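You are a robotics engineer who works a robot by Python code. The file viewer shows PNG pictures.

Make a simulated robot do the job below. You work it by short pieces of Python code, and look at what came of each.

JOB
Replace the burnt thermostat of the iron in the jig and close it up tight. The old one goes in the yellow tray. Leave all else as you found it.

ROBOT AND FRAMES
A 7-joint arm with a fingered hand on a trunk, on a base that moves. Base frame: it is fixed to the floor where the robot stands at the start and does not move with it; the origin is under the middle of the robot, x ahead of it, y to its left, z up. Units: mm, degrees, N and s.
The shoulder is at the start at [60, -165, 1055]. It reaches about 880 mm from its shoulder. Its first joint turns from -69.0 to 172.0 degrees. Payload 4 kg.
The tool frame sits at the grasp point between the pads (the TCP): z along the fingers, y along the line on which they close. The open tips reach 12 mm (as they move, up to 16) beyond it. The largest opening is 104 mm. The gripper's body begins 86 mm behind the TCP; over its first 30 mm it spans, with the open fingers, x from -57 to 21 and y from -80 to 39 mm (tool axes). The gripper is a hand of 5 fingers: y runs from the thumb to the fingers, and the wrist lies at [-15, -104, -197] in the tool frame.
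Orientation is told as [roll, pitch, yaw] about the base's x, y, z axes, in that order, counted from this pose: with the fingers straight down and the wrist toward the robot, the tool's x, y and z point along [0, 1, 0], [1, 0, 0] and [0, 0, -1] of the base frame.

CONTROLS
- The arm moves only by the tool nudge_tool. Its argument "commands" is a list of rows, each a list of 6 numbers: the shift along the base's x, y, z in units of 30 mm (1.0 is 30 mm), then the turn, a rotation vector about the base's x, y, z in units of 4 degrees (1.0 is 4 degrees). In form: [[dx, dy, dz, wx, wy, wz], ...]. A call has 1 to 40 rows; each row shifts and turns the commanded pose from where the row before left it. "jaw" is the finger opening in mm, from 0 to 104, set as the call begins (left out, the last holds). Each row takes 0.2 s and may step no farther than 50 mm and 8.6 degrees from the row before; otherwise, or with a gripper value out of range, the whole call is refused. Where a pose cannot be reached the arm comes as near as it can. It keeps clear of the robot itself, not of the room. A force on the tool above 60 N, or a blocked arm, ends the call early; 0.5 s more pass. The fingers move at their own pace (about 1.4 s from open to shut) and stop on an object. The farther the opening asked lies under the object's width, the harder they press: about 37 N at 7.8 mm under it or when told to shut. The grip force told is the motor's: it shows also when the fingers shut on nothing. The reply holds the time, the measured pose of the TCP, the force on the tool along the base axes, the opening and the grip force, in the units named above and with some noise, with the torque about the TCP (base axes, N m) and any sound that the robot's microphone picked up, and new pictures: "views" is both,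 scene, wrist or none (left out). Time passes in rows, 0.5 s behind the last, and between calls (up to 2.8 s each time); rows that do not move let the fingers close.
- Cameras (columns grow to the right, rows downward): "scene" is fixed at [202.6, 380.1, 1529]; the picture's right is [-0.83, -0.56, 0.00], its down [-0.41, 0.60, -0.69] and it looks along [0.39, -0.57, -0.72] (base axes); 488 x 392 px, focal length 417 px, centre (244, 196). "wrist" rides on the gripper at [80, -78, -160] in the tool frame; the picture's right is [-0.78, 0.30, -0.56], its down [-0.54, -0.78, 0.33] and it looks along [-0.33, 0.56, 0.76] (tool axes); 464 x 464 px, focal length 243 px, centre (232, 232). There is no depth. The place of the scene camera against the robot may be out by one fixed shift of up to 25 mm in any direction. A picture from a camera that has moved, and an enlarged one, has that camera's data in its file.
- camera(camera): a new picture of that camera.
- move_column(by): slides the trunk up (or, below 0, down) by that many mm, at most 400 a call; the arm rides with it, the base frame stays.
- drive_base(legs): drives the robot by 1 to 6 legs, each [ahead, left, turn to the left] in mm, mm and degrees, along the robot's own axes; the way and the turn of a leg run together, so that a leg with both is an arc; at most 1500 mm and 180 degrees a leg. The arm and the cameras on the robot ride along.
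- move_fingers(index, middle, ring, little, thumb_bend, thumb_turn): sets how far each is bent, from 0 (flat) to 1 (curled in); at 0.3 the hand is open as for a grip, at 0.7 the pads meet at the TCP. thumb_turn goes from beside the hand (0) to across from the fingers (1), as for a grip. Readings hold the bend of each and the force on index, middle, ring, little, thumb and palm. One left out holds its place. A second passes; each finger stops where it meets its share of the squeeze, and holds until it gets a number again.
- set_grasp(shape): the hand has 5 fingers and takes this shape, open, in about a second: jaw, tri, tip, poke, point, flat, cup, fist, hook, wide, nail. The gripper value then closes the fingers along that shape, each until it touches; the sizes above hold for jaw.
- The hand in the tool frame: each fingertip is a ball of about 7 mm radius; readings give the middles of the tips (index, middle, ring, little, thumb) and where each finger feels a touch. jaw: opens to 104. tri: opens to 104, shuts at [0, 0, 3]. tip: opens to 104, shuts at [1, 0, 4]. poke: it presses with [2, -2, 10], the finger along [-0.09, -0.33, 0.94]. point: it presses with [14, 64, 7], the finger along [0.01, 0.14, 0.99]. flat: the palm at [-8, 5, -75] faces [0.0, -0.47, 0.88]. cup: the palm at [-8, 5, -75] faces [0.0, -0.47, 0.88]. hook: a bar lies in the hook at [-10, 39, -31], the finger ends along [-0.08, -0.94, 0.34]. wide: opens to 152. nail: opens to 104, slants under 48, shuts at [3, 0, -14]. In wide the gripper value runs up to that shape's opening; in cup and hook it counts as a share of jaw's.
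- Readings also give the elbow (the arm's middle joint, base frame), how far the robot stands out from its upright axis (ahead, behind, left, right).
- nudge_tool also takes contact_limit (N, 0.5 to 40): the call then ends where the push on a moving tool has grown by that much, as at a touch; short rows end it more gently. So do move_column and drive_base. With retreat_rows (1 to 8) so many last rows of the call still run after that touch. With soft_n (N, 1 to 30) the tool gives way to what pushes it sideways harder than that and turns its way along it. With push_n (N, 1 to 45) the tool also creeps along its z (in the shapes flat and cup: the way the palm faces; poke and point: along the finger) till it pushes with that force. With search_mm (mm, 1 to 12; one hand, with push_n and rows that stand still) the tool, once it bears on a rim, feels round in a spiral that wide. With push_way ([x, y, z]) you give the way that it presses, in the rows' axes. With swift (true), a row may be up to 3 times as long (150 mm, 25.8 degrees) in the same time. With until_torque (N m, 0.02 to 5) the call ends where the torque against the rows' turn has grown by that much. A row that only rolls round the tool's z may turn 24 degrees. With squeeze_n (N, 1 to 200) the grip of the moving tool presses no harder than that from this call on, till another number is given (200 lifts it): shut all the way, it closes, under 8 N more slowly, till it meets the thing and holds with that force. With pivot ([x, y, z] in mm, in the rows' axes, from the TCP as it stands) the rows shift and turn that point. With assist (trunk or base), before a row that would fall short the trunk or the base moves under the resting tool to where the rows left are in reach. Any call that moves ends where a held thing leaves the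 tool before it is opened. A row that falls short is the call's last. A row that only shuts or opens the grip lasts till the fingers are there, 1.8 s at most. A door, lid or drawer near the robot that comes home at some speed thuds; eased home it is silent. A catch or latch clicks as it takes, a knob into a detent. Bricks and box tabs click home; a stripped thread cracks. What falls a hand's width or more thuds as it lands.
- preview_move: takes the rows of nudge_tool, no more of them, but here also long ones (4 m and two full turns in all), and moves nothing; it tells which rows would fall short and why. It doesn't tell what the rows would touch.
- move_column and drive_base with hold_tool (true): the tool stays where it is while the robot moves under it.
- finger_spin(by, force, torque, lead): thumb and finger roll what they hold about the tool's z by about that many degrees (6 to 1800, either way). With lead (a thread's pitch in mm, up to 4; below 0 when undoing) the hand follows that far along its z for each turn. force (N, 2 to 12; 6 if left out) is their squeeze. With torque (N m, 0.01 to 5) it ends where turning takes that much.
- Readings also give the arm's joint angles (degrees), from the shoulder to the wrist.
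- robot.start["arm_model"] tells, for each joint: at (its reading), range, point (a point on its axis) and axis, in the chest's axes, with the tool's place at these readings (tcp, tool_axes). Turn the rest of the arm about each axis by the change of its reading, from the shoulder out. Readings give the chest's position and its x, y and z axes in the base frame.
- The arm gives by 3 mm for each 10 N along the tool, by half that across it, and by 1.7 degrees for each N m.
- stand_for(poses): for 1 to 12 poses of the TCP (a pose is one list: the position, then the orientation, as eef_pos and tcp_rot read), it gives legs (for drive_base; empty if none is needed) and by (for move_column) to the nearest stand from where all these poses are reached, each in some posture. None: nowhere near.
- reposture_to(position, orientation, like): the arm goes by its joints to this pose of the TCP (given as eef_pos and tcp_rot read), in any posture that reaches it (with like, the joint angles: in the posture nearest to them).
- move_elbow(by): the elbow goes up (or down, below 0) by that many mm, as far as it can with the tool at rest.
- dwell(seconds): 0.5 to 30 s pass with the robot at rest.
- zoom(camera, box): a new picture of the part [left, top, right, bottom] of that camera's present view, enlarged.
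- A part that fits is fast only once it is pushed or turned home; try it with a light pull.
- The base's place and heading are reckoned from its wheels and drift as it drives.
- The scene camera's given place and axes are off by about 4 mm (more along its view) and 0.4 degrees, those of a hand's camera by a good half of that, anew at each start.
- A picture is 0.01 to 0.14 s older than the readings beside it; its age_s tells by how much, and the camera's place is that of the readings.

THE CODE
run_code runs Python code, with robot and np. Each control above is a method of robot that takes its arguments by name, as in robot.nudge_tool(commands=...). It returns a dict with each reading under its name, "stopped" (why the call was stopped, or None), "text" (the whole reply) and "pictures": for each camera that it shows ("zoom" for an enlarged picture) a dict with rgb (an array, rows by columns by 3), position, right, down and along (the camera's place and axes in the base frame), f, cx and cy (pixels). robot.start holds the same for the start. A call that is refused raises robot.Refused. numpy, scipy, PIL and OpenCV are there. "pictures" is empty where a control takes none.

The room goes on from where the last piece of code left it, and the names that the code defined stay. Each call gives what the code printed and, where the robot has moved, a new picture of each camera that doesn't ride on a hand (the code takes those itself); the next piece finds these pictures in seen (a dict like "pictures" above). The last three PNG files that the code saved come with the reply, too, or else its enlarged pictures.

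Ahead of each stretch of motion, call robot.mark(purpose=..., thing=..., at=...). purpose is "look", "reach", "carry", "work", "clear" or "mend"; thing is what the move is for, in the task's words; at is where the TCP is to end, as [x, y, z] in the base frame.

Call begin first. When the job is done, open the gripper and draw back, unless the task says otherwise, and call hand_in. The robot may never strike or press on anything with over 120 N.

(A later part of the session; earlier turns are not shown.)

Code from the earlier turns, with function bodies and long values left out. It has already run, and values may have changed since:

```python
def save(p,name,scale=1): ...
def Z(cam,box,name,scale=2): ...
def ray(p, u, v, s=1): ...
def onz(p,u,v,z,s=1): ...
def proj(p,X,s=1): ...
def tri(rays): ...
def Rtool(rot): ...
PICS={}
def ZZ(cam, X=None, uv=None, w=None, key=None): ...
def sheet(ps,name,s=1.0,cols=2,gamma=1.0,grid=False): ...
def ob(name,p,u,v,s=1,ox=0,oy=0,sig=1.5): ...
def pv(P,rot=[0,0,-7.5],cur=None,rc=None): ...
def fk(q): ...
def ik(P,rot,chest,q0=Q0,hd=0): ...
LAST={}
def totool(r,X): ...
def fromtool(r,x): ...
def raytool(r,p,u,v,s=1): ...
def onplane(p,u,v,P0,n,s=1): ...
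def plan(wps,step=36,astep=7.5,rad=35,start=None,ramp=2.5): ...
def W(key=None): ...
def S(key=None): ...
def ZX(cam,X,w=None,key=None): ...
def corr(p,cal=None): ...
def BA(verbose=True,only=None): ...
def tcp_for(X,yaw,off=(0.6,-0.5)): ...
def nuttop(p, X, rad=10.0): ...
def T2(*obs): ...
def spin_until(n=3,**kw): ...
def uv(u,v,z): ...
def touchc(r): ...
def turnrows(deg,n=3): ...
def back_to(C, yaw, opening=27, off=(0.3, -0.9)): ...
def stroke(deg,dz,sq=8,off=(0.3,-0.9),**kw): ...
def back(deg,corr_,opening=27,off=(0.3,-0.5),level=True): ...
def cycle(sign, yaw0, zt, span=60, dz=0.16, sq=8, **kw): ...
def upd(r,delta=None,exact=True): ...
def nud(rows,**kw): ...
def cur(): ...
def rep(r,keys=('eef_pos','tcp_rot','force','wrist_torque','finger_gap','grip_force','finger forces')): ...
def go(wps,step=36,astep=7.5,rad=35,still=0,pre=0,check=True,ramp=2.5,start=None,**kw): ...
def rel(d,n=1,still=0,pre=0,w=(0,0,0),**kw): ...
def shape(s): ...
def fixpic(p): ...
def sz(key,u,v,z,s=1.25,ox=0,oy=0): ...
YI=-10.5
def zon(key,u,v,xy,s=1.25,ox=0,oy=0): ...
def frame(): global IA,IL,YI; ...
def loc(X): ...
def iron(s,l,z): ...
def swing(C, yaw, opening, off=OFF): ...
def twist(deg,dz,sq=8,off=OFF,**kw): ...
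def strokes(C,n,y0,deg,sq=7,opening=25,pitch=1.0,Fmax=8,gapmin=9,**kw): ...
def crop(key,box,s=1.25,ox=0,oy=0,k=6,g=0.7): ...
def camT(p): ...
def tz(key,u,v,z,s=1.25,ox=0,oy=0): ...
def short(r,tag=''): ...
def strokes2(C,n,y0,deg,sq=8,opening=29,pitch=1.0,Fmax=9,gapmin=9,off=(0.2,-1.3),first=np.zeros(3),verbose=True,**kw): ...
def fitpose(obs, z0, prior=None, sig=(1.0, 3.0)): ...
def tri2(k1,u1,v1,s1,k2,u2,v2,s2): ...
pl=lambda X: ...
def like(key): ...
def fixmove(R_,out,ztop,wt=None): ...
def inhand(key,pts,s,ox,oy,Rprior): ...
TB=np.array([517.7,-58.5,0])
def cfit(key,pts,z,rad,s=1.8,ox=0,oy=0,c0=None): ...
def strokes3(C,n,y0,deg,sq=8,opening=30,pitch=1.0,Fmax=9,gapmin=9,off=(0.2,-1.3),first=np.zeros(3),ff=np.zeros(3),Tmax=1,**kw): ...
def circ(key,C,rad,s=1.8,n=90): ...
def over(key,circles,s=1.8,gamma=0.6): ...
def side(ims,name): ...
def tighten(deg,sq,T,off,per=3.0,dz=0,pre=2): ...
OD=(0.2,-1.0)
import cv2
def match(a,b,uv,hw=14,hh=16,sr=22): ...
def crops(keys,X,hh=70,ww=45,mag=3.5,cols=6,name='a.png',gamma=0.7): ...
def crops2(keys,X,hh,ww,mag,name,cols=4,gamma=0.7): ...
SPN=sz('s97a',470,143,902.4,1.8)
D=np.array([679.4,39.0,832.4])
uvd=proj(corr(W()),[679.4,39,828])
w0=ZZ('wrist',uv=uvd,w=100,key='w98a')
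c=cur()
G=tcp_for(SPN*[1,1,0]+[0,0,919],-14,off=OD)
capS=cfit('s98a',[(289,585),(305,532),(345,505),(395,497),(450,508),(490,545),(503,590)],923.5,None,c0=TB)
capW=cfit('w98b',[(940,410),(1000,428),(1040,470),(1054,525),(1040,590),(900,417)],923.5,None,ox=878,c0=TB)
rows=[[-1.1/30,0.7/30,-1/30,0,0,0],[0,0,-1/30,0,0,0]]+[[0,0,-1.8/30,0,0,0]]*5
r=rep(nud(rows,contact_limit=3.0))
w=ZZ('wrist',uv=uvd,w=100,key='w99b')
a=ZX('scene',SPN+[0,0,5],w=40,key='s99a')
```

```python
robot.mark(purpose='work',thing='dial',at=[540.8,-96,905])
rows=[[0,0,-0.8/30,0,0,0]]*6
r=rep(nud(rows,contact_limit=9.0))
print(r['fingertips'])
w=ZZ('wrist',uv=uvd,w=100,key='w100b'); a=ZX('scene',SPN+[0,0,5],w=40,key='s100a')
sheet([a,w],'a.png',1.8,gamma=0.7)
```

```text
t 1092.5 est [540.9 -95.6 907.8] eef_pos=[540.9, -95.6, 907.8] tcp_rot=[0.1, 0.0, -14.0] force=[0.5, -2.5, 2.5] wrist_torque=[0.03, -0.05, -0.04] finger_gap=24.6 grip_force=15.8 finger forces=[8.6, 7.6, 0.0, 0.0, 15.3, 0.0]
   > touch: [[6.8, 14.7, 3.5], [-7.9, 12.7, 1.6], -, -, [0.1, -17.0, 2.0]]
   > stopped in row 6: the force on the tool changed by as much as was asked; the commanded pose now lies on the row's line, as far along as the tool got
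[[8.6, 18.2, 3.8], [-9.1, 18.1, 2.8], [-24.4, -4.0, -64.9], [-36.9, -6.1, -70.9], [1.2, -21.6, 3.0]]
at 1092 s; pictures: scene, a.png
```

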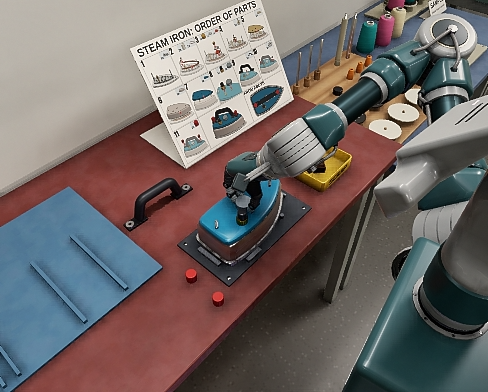

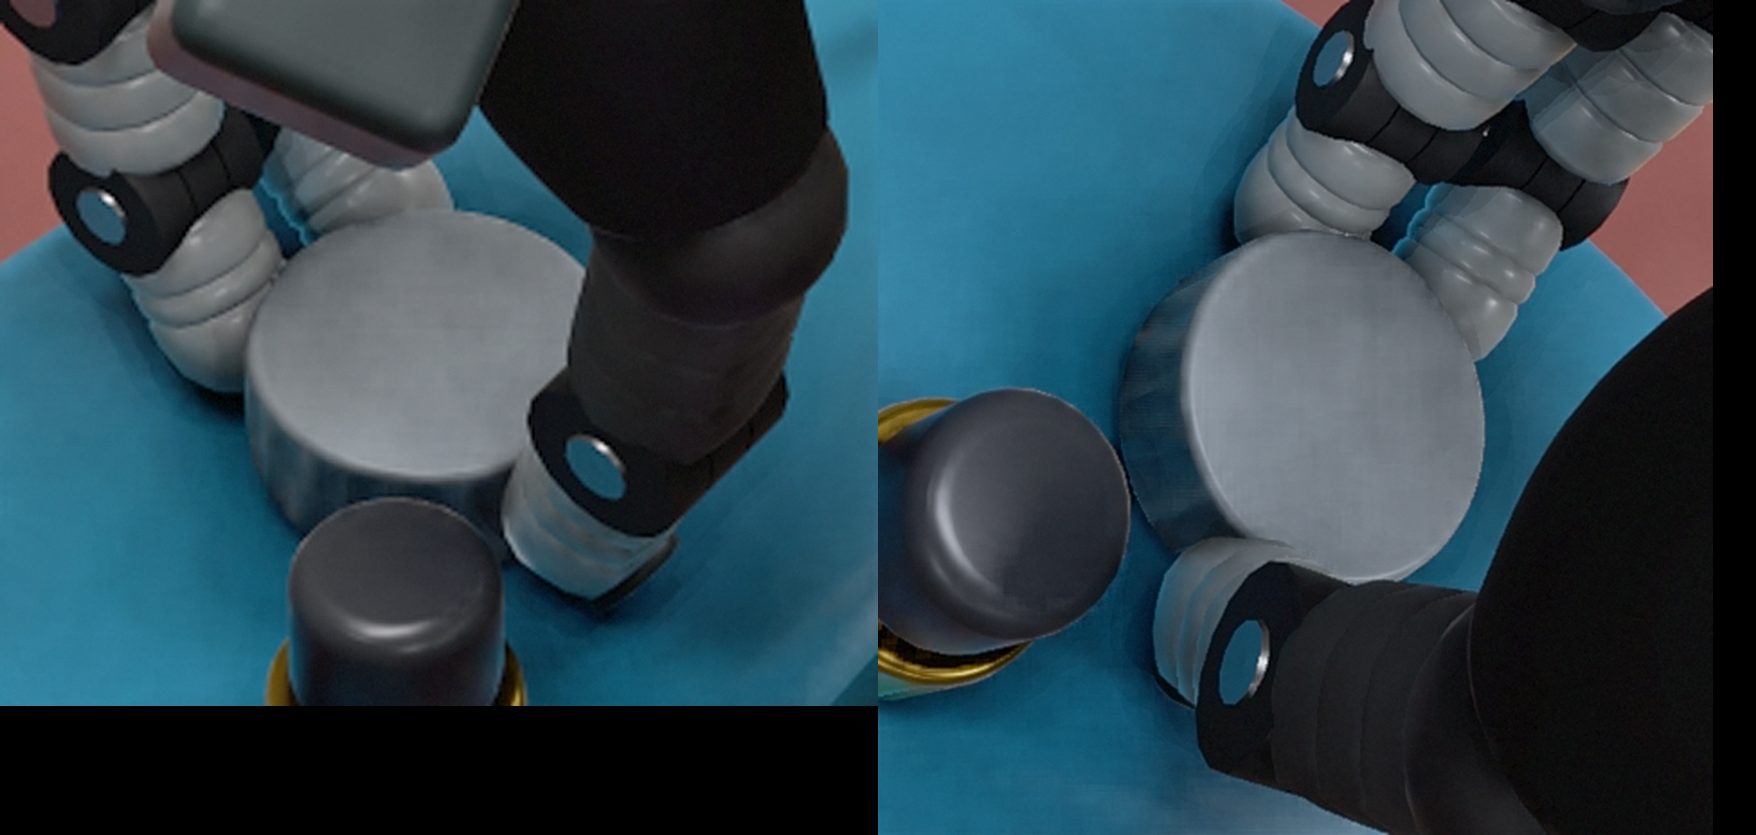

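```python
rows=[[0,-0.3/30,0.6/30,0,0,0]]+[[0,0,0.6/30,0,0,0]]*3+[[0]*6]*3
r=rep(nud(rows,contact_limit=6.0))
w=ZZ('wrist',uv=uvd,w=100,key='w101b'); a=ZX('scene',SPN+[0,0,5],w=40,key='s101a')
sheet([a,w],'a.png',1.8,gamma=0.7)
```

```text
t 1094.0 est [540.  -96.3 910.7] eef_pos=[539.2, -96.6, 911.2] tcp_rot=[0.1, 0.1, -14.0] force=[0.1, -0.1, -0.2] wrist_torque=[0.03, 0.02, 0.06] finger_gap=24.2 grip_force=16.0 finger forces=[7.4, 8.4, 0.1, 0.0, 15.3, 0.1]
   > mean force: [-0.13, 0.07, -0.17]
   > touch: [[6.9, 13.5, 3.0], [-7.7, 13.8, 2.0], -, -, [-1.2, -16.8, 2.3]]
at 1094 s; pictures: scene, a.png
```

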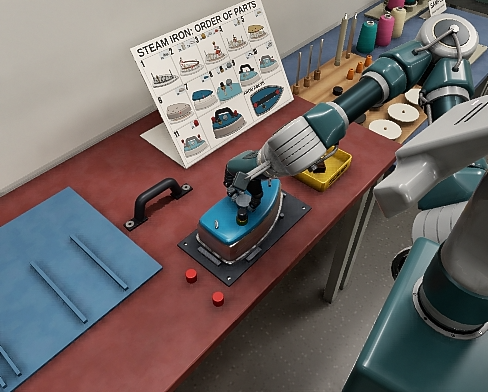

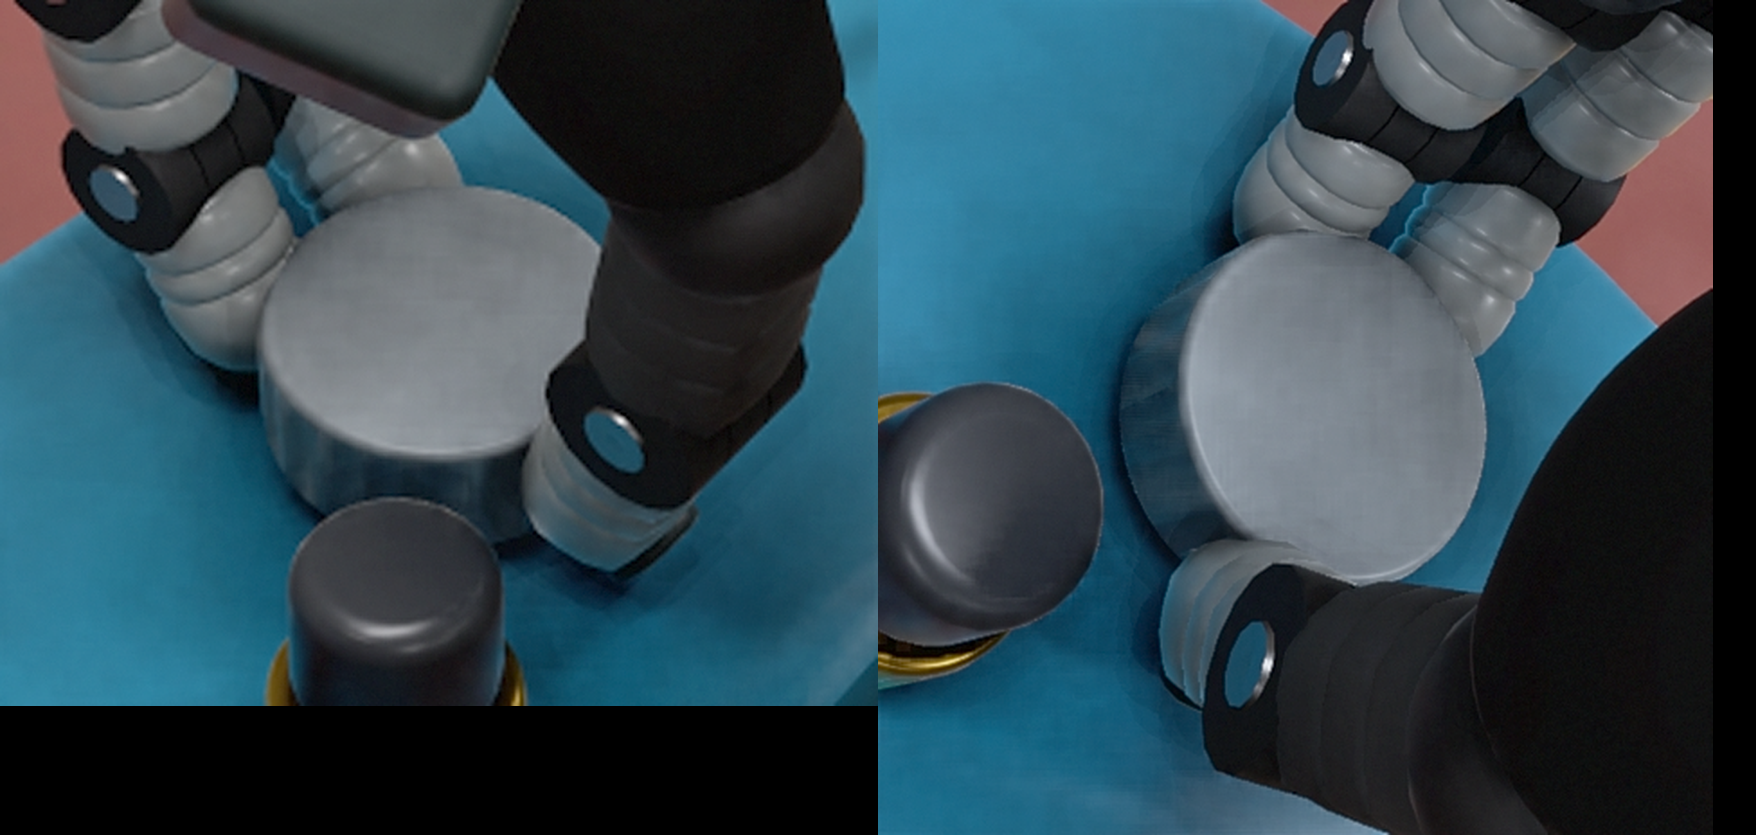

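```python
import linecache
fn=twist.__code__.co_filename; print(fn, go.__code__.co_filename, strokes3.__code__.co_filename)
pre=fn.rstrip('0123456789>')
ks=[k for k in linecache.cache if k.startswith(pre)]
print(len(ks))
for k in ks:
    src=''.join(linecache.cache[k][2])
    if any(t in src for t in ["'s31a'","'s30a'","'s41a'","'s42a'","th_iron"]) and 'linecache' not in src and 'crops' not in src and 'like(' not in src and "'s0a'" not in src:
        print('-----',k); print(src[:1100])
```

```text
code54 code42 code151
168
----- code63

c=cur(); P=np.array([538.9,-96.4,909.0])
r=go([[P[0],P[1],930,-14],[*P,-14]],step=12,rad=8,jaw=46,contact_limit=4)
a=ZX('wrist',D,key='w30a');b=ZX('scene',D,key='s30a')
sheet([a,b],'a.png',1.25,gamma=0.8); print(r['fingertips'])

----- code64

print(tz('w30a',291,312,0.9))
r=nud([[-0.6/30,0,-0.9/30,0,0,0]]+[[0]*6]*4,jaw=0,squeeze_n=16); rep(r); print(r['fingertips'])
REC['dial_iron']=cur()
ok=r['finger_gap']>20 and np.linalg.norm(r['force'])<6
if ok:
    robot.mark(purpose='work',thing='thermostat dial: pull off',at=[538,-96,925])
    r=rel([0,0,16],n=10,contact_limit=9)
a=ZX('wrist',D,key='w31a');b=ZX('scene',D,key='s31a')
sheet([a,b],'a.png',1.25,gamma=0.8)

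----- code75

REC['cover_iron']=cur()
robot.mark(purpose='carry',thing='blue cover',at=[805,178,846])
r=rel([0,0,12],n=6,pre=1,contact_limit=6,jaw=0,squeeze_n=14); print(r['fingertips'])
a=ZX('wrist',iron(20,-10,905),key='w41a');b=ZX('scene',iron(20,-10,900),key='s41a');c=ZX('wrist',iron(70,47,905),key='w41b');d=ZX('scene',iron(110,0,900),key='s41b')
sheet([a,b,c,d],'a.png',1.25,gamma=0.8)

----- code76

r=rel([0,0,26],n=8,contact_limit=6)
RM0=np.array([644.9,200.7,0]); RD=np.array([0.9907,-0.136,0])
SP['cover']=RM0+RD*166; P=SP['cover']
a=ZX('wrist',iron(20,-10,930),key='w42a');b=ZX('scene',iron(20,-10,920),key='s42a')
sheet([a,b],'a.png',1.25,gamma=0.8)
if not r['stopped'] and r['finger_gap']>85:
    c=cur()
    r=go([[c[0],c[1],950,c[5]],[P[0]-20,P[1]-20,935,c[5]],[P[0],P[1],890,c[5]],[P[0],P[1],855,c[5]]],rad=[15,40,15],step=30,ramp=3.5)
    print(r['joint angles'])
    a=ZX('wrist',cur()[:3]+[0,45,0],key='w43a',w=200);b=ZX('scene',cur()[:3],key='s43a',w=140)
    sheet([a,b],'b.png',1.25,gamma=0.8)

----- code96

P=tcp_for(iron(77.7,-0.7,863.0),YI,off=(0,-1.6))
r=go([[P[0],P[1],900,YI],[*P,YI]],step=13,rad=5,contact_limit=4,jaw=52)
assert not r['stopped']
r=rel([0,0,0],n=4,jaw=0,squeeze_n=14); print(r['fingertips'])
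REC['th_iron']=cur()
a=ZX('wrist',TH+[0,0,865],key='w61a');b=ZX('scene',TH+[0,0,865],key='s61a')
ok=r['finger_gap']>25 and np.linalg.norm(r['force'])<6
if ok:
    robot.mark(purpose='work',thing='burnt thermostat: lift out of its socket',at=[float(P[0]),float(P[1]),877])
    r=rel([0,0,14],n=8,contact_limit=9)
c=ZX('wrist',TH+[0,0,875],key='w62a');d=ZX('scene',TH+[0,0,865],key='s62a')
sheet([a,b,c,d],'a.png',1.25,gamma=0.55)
at 1094 s; pictures: none, as the robot has not moved
```

```python
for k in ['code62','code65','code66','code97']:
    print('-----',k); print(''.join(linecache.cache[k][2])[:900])
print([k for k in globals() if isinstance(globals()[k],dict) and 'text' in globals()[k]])
print(LAST['r'].keys())
PICS['s101c']=like('s30a')
sheet([PICS['s30a'],PICS['s101c'],PICS['w30a'],PICS['w31a']],'a.png',1.8,gamma=0.7)
```

```text
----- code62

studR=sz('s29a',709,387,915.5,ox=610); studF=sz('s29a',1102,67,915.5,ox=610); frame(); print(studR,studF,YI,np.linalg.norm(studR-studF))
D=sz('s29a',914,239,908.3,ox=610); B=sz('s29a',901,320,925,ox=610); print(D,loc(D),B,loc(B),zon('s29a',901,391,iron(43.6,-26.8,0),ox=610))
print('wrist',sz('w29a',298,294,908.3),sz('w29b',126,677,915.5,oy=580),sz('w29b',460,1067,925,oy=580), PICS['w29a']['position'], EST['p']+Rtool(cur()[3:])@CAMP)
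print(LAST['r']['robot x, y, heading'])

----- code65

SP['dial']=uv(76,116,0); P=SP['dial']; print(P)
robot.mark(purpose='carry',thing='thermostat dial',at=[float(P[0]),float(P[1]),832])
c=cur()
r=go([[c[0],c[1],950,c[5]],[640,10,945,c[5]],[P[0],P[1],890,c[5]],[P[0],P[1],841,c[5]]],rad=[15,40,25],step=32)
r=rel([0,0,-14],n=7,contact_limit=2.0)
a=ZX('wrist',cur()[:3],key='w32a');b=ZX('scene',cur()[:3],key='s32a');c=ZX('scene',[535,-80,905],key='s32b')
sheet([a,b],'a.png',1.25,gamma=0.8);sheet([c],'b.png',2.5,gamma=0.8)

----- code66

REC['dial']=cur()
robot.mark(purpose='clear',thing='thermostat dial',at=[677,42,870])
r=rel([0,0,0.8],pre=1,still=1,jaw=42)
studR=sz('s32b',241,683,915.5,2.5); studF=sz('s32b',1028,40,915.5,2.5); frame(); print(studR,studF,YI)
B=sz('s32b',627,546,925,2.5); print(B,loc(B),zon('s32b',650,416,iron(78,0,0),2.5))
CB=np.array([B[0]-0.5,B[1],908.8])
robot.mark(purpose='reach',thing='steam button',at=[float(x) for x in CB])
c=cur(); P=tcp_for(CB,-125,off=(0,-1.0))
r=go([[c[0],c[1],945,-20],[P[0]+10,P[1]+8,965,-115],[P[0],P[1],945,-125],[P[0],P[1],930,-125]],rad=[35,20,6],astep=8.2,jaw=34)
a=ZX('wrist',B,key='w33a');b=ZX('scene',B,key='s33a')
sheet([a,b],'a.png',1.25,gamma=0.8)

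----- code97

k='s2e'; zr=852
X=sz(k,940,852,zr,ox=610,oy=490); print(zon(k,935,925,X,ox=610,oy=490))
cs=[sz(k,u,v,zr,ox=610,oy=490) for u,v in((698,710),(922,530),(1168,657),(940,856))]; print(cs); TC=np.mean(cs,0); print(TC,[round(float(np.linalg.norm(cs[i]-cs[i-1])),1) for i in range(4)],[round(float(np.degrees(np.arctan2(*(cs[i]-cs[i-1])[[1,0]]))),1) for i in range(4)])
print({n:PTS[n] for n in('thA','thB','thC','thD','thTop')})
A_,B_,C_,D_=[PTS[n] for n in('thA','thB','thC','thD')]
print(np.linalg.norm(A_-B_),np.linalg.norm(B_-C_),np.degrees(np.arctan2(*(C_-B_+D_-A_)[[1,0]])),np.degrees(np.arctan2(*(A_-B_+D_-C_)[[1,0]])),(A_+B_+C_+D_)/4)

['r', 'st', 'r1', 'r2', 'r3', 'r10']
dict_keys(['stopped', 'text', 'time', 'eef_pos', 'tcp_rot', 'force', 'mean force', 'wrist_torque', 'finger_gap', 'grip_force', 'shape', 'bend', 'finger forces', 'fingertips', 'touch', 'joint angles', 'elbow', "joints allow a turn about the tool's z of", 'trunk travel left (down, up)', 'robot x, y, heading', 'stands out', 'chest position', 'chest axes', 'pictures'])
at 1094 s; pictures: a.png
```

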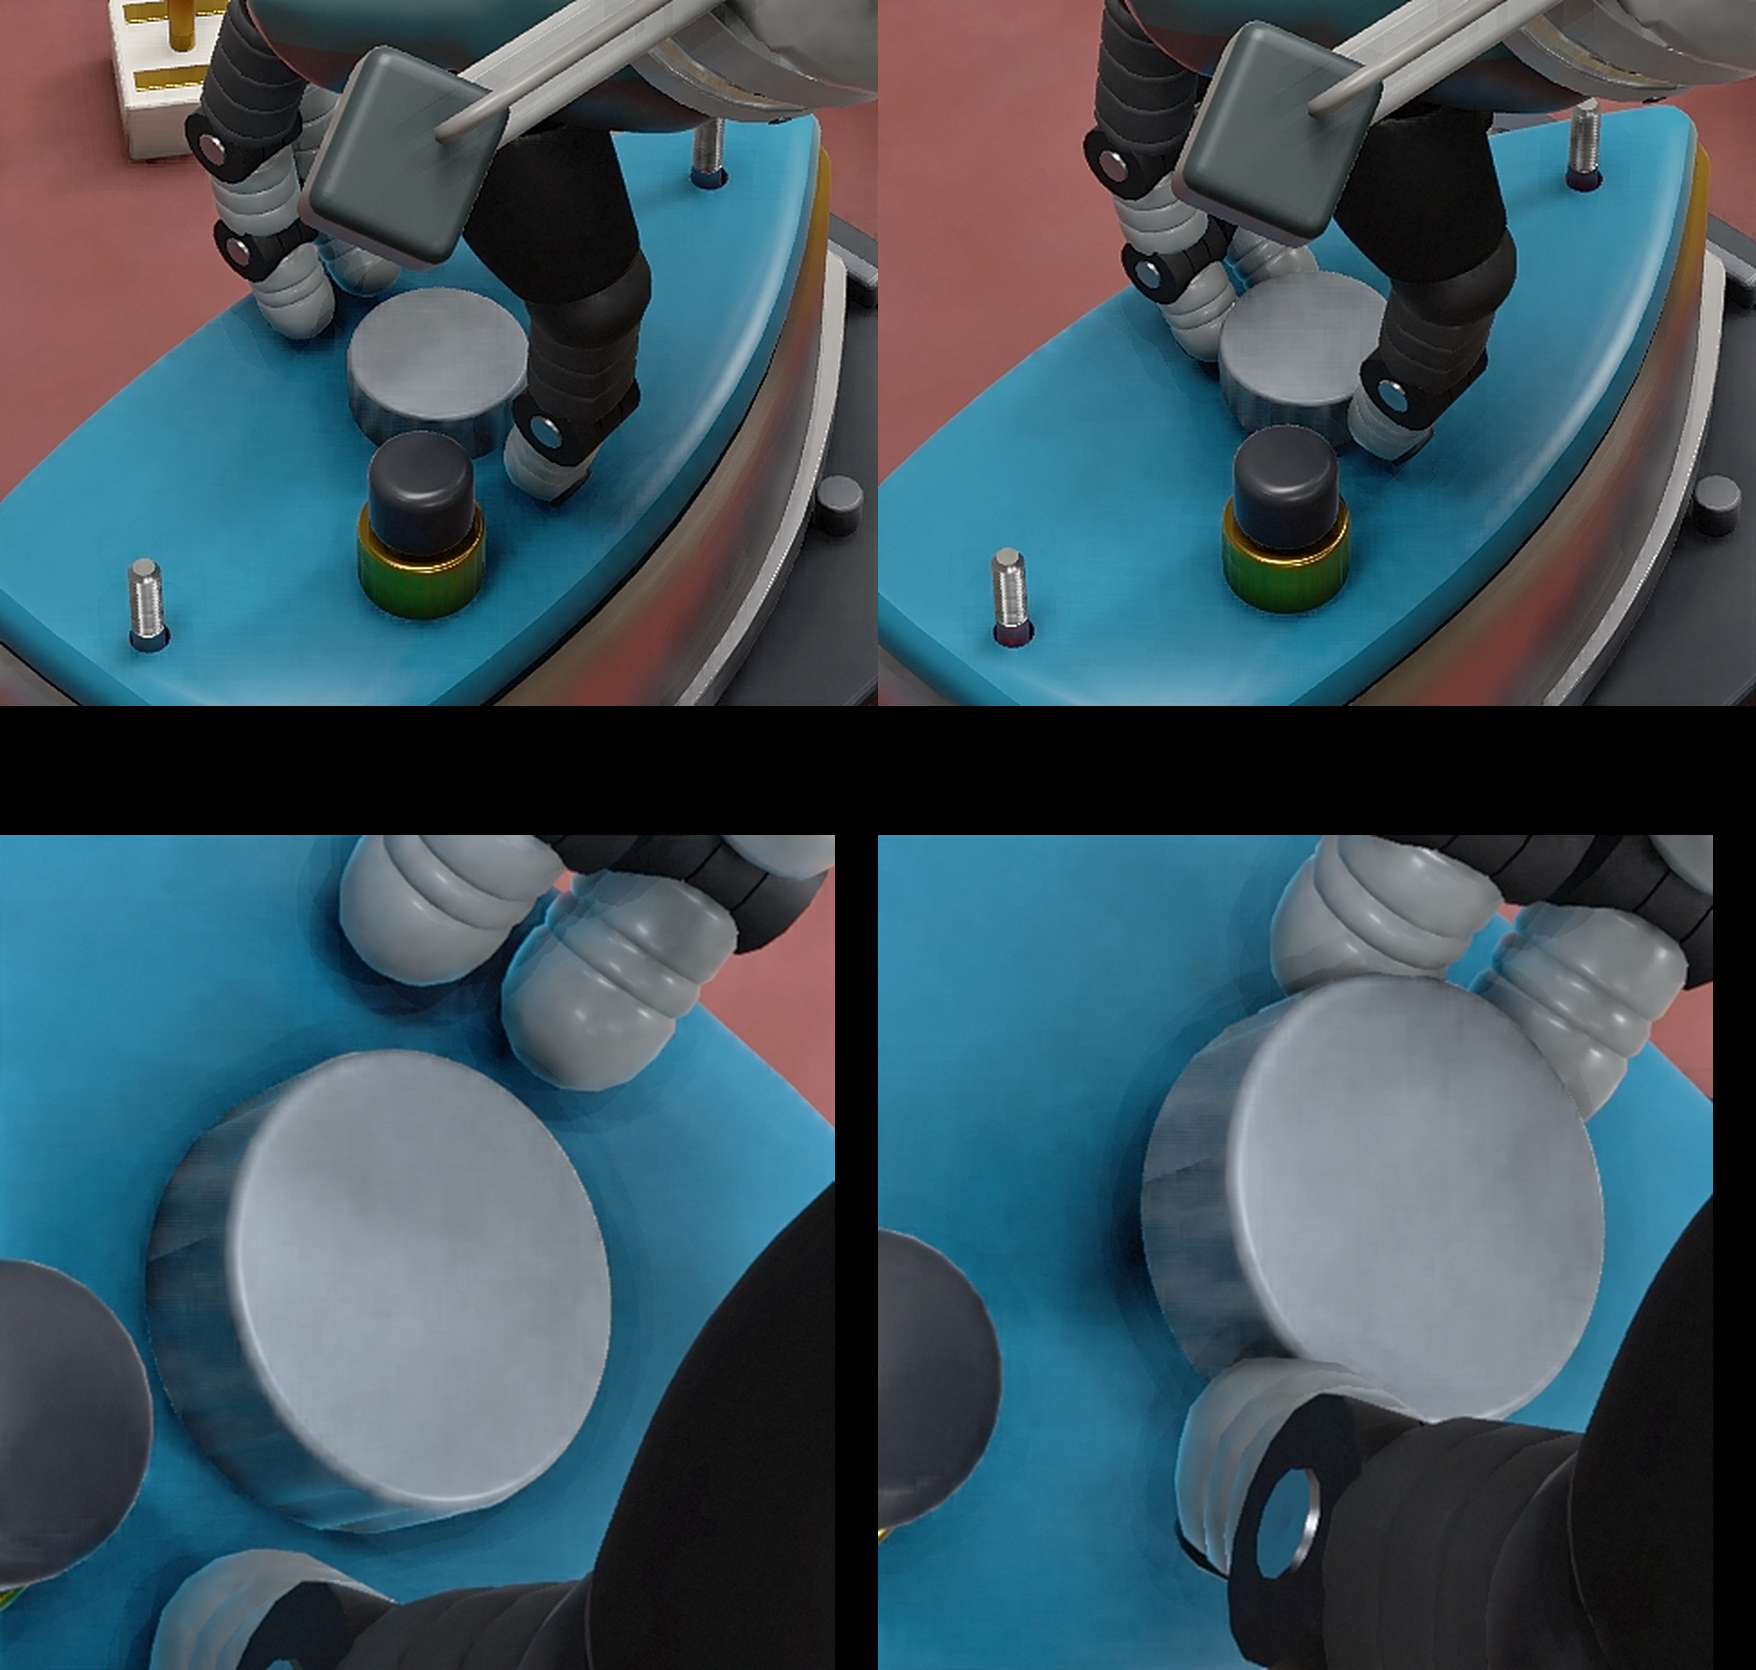

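```python
def rimfit(key,C0,z,rad=16.9,arc=(100,250),s=1.0):
    # fit the bright top face's outline by edge strength along radial lines (far and left arc)
    p=PICS[key]; q=corr(p); g=cv2.GaussianBlur(p['rgb'].astype(np.float32),(0,0),0.8)
    from scipy.ndimage import map_coordinates
    best=None
    a=np.radians(np.linspace(*arc,40)); rr=q['right'][:2]/np.linalg.norm(q['right'][:2]); ff=np.array([-rr[1],rr[0]])
    dirs=np.c_[np.outer(np.cos(a),rr)+np.outer(np.sin(a),ff),0*a]
    for dx in np.arange(-4,4.01,0.2):
        for dy in np.arange(-4,4.01,0.2):
            C=np.array([C0[0]+dx,C0[1]+dy,z]); u1=proj(q,C+dirs*(rad-0.3)); u2=proj(q,C+dirs*(rad+0.3))
            v=sum(np.abs(map_coordinates(g[...,c],[u1[:,1]-.5,u1[:,0]-.5],order=1)-map_coordinates(g[...,c],[u2[:,1]-.5,u2[:,0]-.5],order=1)).sum() for c in range(3))
            if best is None or v>best[0]: best=(v,C)
    return best[1]
for k in ['s99a','s100a','s101a']:
    print(k,rimfit(k,SPN,908.3,arc=(50,190))-SPN*[1,1,0])
# original, relative to the iron of that time
R0_=sz('s30a',145,567,915.5,1.8); F0_=sz('s31a',710,103,915.5,1.8); S0=R0_+(F0_-R0_)*78/157.8
print('orig',rimfit('s30a',S0,908.3,arc=(30,190))-S0*[1,1,0])
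studR=sz('s97b',1006-878,556,915.5,1.8); studF=sz('s97b',1586-878,102,915.5,1.8); frame(); print(studR,studF,YI,'nominal spindle',iron(78,0,902.4),'seen',SPN)
print(corr(PICS['s99a'])['right'],corr(PICS['s99a'])['along'])
```

```text
s99a [  0.    0.  908.3]
s100a [  0.8   0.  908.3]
s101a [  1.6  -3.4 908.3]
orig [ -0.4  -0.2 908.3]
[554.  -19.3 915.5] [ 529.4 -175.6  915.5] -8.936331873592787 nominal spindle [541.9 -96.3 902.4] seen [541.4 -96.1 902.4]
[-0.8 -0.6  0. ] [ 0.4 -0.6 -0.7]
at 1094 s; pictures: none, as the robot has not moved
```

```python
robot.mark(purpose='work',thing='dial',at=[540.5,-95.8,906])
r=rel([0.4,0.6,8],n=3)
rows=[[0,0,-2/30,0,0,0]]*2+[[0,0,-1/30,0,0,0]]*9
r=rep(nud(rows,contact_limit=1.5))
w=ZZ('wrist',uv=uvd,w=100,key='w102b'); a=ZX('scene',SPN+[0,0,5],w=40,key='s102a')
print(rimfit('s102a',SPN,908.3,arc=(50,190))-SPN*[1,1,0])
sheet([a,w],'a.png',1.8,gamma=0.7)
```

```text
t 1094.9 est [540.1 -95.5 919.1] eef_pos=[539.7, -95.2, 919.8] tcp_rot=[0.0, 0.1, -14.0] force=[-0.7, -0.5, 0.2] wrist_torque=[-0.01, 0.01, 0.01] finger_gap=24.2 grip_force=16.4 finger forces=[7.4, 8.4, 0.1, 0.0, 15.3, 0.0]
   > touch: [[7.4, 14.4, 3.2], [-8.3, 14.5, 1.7], -, -, [-1.0, -16.9, 2.3]]
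t 1097.7 est [540.1 -95.5 908. ] eef_pos=[540.1, -95.5, 908.0] tcp_rot=[0.1, 0.0, -14.0] force=[0.4, -0.6, 0.9] wrist_torque=[0.02, 0.01, 0.0] finger_gap=24.1 grip_force=15.6 finger forces=[7.4, 7.0, 0.0, 0.1, 14.3, 0.1]
   > touch: [[7.5, 13.5, 2.6], [-9.1, 13.8, 3.0], -, -, [-0.7, -17.1, 1.8]]
   > stopped in row 11: the force on the tool changed by as much as was asked; the commanded pose now lies on the row's line, as far along as the tool got
[  0.6  -0.4 908.3]
at 1098 s; pictures: scene, a.png
```

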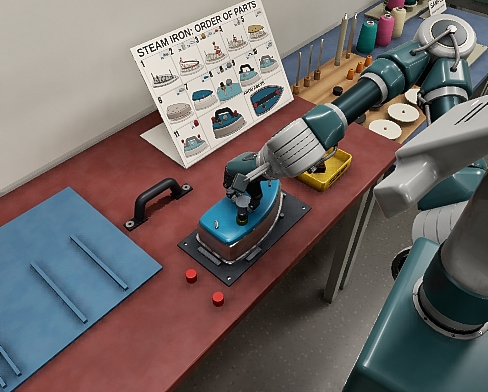

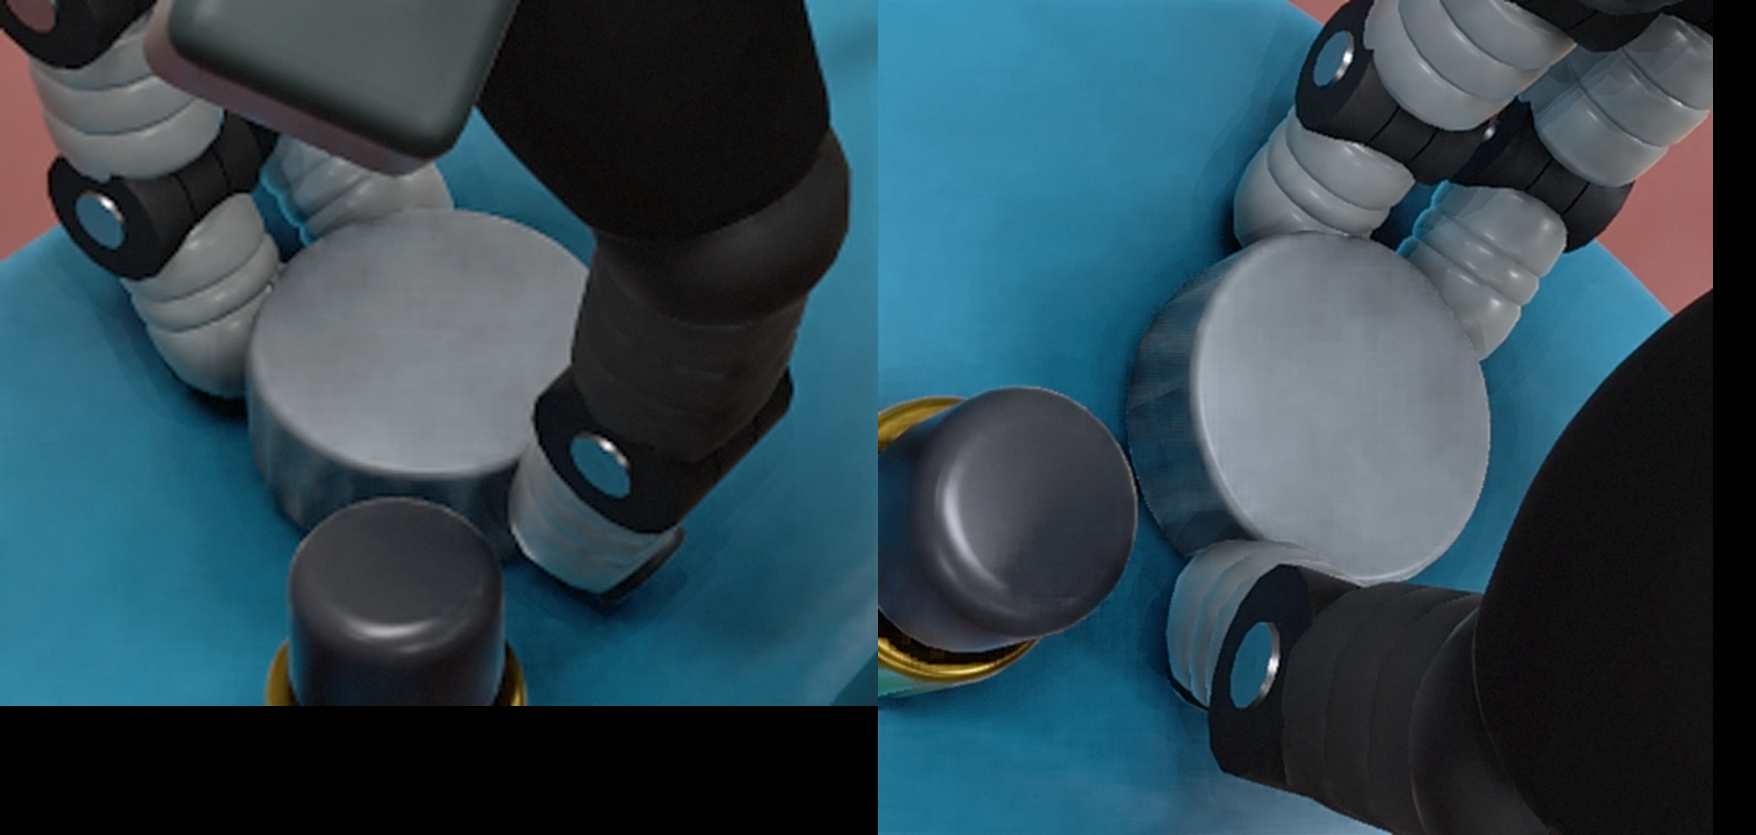

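```python
r=rep(nud([[0]*6]*9,jaw=0,squeeze_n=30,push_n=18))
print(r['fingertips'])
w=ZZ('wrist',uv=uvd,w=100,key='w103b'); a=ZX('scene',SPN+[0,0,5],w=40,key='s103a')
print(rimfit('s103a',SPN,908.3,arc=(50,190))-SPN*[1,1,0])
sheet([a,w],'a.png',1.8,gamma=0.7)
```

```text
t 1099.6 est [540.9 -95.  907.2] eef_pos=[540.9, -95.0, 907.2] tcp_rot=[0.0, -0.1, -14.0] force=[0.2, -2.3, 17.9] wrist_torque=[0.05, 0.08, -0.02] finger_gap=20.7 grip_force=29.6 finger forces=[20.1, 13.7, 0.1, 0.0, 38.7, 0.1]
   > mean force: [-0.26, -1.75, 16.32]
   > touch: [[7.6, 15.1, 6.3], [-10.3, 14.0, 3.3], -, -, [-0.1, -18.9, 3.4]]
[[8.9, 16.9, 4.9], [-11.2, 16.7, 3.8], [-24.4, -4.0, -64.9], [-36.9, -6.1, -70.9], [0.2, -20.1, 2.4]]
[  0.6  -0.2 908.3]
at 1100 s; pictures: scene, a.png
```

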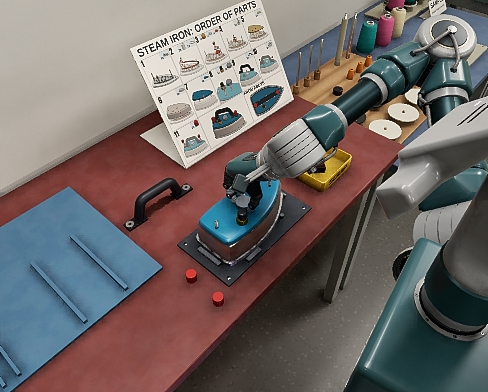

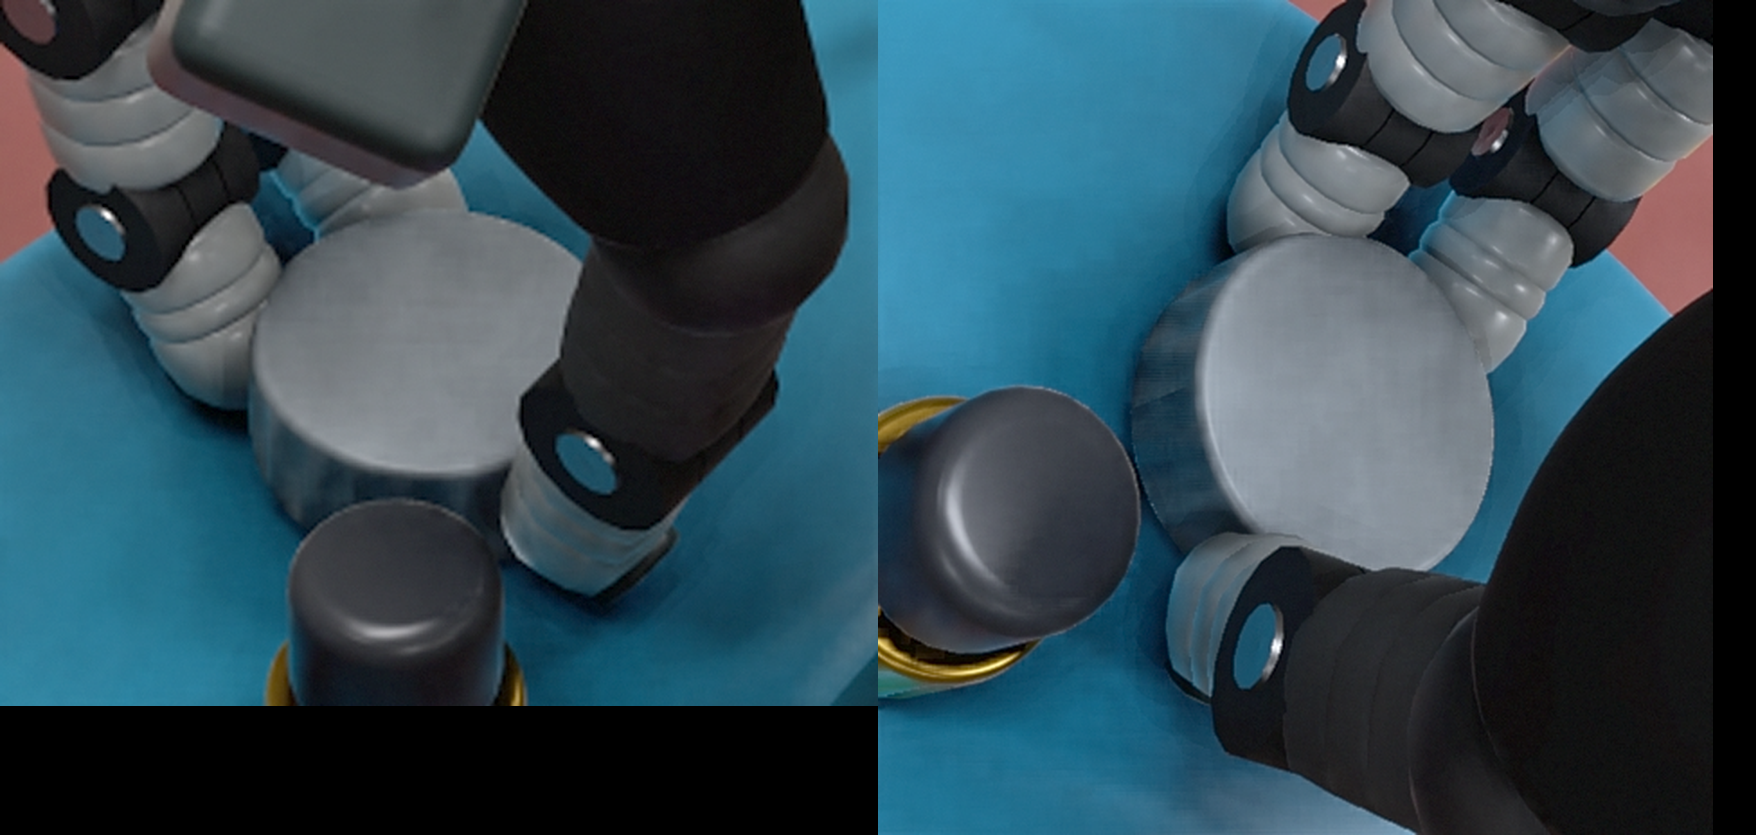

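```python
r=rel([0,0,4.0],n=2,still=3,squeeze_n=16,jaw=0)
for i in range(4):
    fz=r['mean force'][2]
    if fz<-1.3: break
    dz=float(np.clip((fz+1.8)/3.5,0.6,1.5))
    r=rel([0,0,dz],n=1,still=3)
    ZX('scene',SPN+[0,0,5],w=40,key='s104a'); e=rimfit('s104a',SPN,908.3,arc=(50,190))-SPN*[1,1,0]; print('dz',dz,e)
    if e[1]<-1.3: break
w=ZZ('wrist',uv=uvd,w=100,key='w104b')
sheet([PICS['s104a'],w],'a.png',1.8,gamma=0.7)
```

```text
t 1100.8 est [540.7 -95.1 907.8] eef_pos=[540.7, -95.1, 907.4] tcp_rot=[0.0, 0.0, -14.0] force=[-0.1, -0.5, 9.7] wrist_torque=[-0.01, 0.02, -0.02] finger_gap=21.9 grip_force=16.5 finger forces=[14.2, 9.3, 0.0, 0.0, 21.9, 0.0]
   > mean force: [0.52, -1.1, 9.62]
   > touch: [[6.7, 14.3, 5.2], [-8.0, 14.6, 3.0], -, -, [-0.9, -19.5, 4.0]]
t 1101.7 est [540.6 -95.1 908.4] eef_pos=[540.5, -95.1, 907.4] tcp_rot=[0.0, -0.1, -14.0] force=[1.7, -1.2, 6.5] wrist_torque=[0.07, 0.06, 0.0] finger_gap=22.6 grip_force=15.5 finger forces=[11.7, 9.2, 0.0, 0.0, 20.9, 0.0]
   > mean force: [0.95, -1.19, 7.22]
   > touch: [[7.2, 15.0, 4.7], [-8.3, 13.8, 3.0], -, -, [0.0, -19.0, 3.5]]
dz 1.5 [ -0.2   0.2 908.3]
t 1102.8 est [540.6 -95.2 909.1] eef_pos=[540.6, -95.3, 907.6] tcp_rot=[-0.1, 0.0, -14.0] force=[0.1, -1.1, 3.8] wrist_torque=[-0.02, 0.01, 0.05] finger_gap=22.6 grip_force=16.6 finger forces=[10.2, 8.1, 0.0, 0.0, 16.7, 0.0]
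   > mean force: [0.56, 0.1, 3.04]
   > touch: [[7.0, 13.5, 4.4], [-8.4, 13.1, 3.6], -, -, [-0.3, -17.8, 2.8]]
dz 1.5 [ -0.2   0.  908.3]
t 1104.0 est [541.1 -95.  909.9] eef_pos=[542.1, -94.5, 908.6] tcp_rot=[-0.2, 0.1, -14.0] force=[0.2, -0.9, 1.5] wrist_torque=[-0.02, -0.02, 0.01] finger_gap=22.2 grip_force=15.7 finger forces=[8.4, 8.0, 0.0, 0.1, 15.4, 0.1]
   > mean force: [-0.35, -0.83, 0.14]
   > touch: [[7.5, 15.1, 3.3], [-8.2, 13.1, 3.8], -, -, [1.0, -17.5, 2.1]]
dz 1.3828571428571428 [  0.6   0.  908.3]
t 1104.9 est [540.9 -95.1 910. ] eef_pos=[540.4, -95.3, 908.6] tcp_rot=[-0.2, 0.1, -14.0] force=[1.0, -0.8, -0.5] wrist_torque=[-0.03, 0.0, 0.0] finger_gap=21.8 grip_force=15.6 finger forces=[8.2, 8.5, 0.1, 0.0, 15.5, 0.0]
   > mean force: [0.68, -0.7, -0.34]
   > touch: [[7.2, 14.9, 3.4], [-8.2, 14.4, 2.8], -, -, [-0.2, -17.0, 1.8]]
dz 0.6 [  0.   -0.4 908.3]
at 1105 s; pictures: scene, a.png
```

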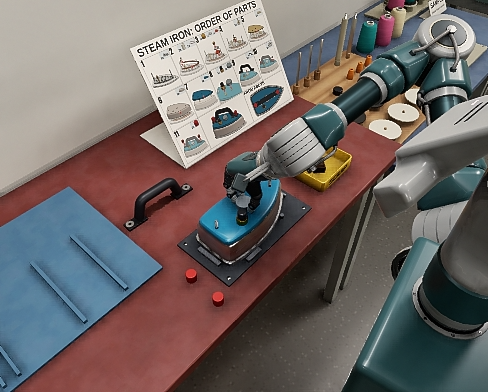

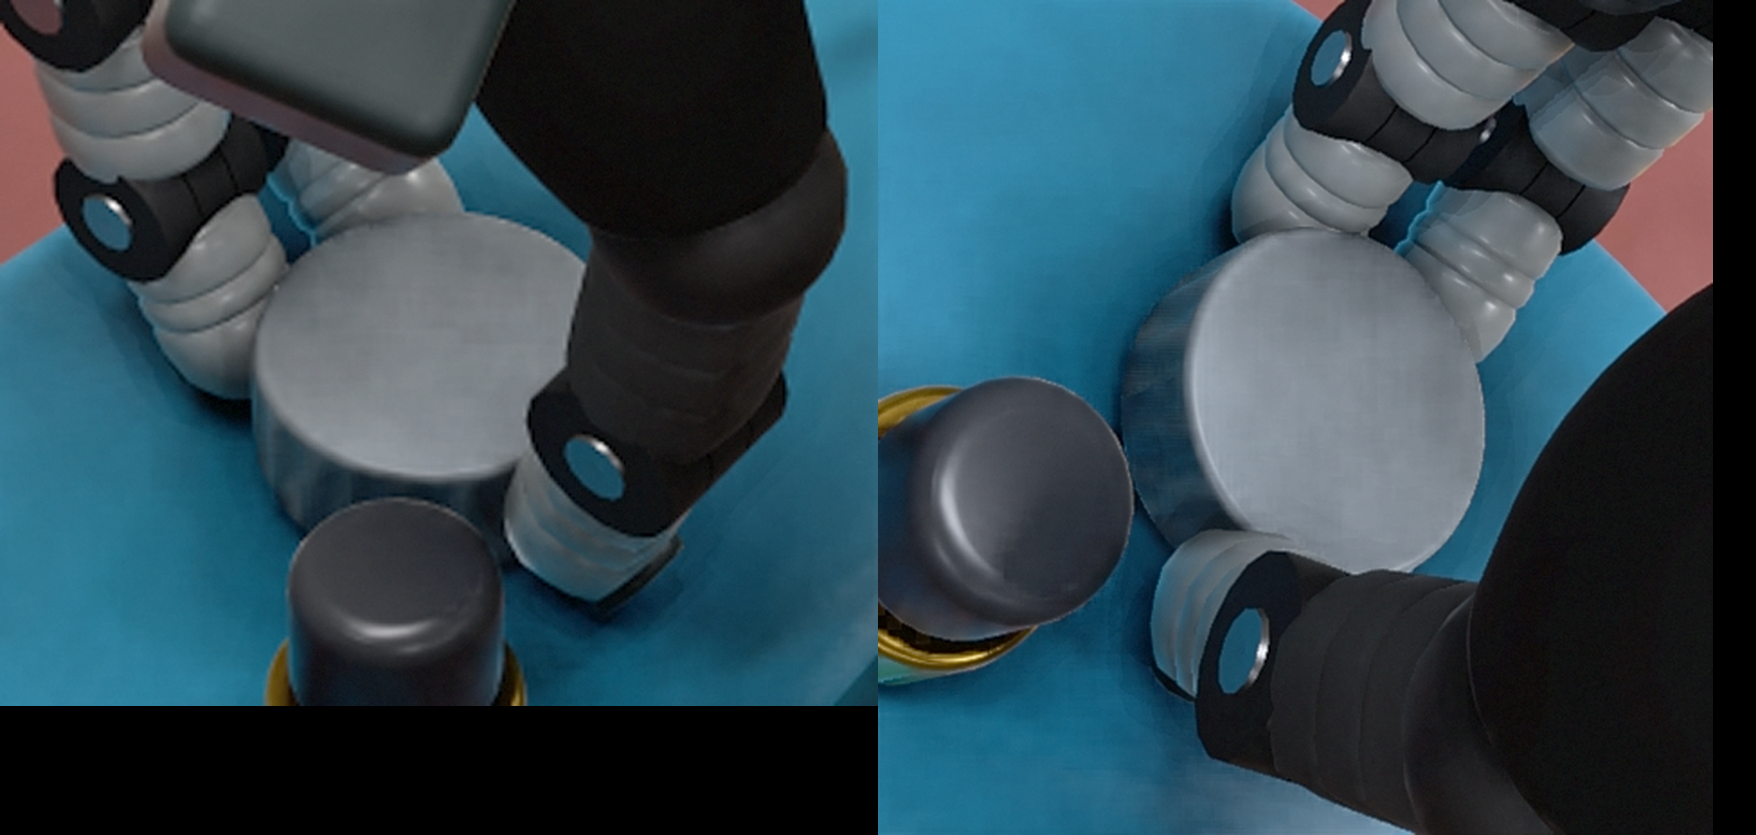

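```python
r=rel([0,0,1.0],n=2,still=3)
ZX('scene',SPN+[0,0,5],w=40,key='s105a'); print(rimfit('s105a',SPN,908.3,arc=(50,190))-SPN*[1,1,0], match(PICS['s104a'],PICS['s105a'],(215,255),60,20,12))
sheet([PICS['s104a'],PICS['s105a']],'a.png',1.8,gamma=0.7)
```

```text
t 1106.0 est [540.8 -95.1 910.4] eef_pos=[540.4, -95.4, 908.8] tcp_rot=[-0.3, 0.1, -13.9] force=[0.7, 0.5, 0.1] wrist_torque=[0.0, -0.04, -0.01] finger_gap=21.6 grip_force=15.7 finger forces=[6.8, 8.3, 0.0, 0.0, 15.7, 0.0]
   > mean force: [0.3, -0.5, -0.21]
   > touch: [[8.1, 14.9, 2.6], [-7.5, 14.0, 2.9], -, -, [-0.3, -16.4, 1.7]]
[  0.   -0.4 908.3] (array([ 0.5, -1. ]), 1.0)
at 1106 s; pictures: scene, a.png
```

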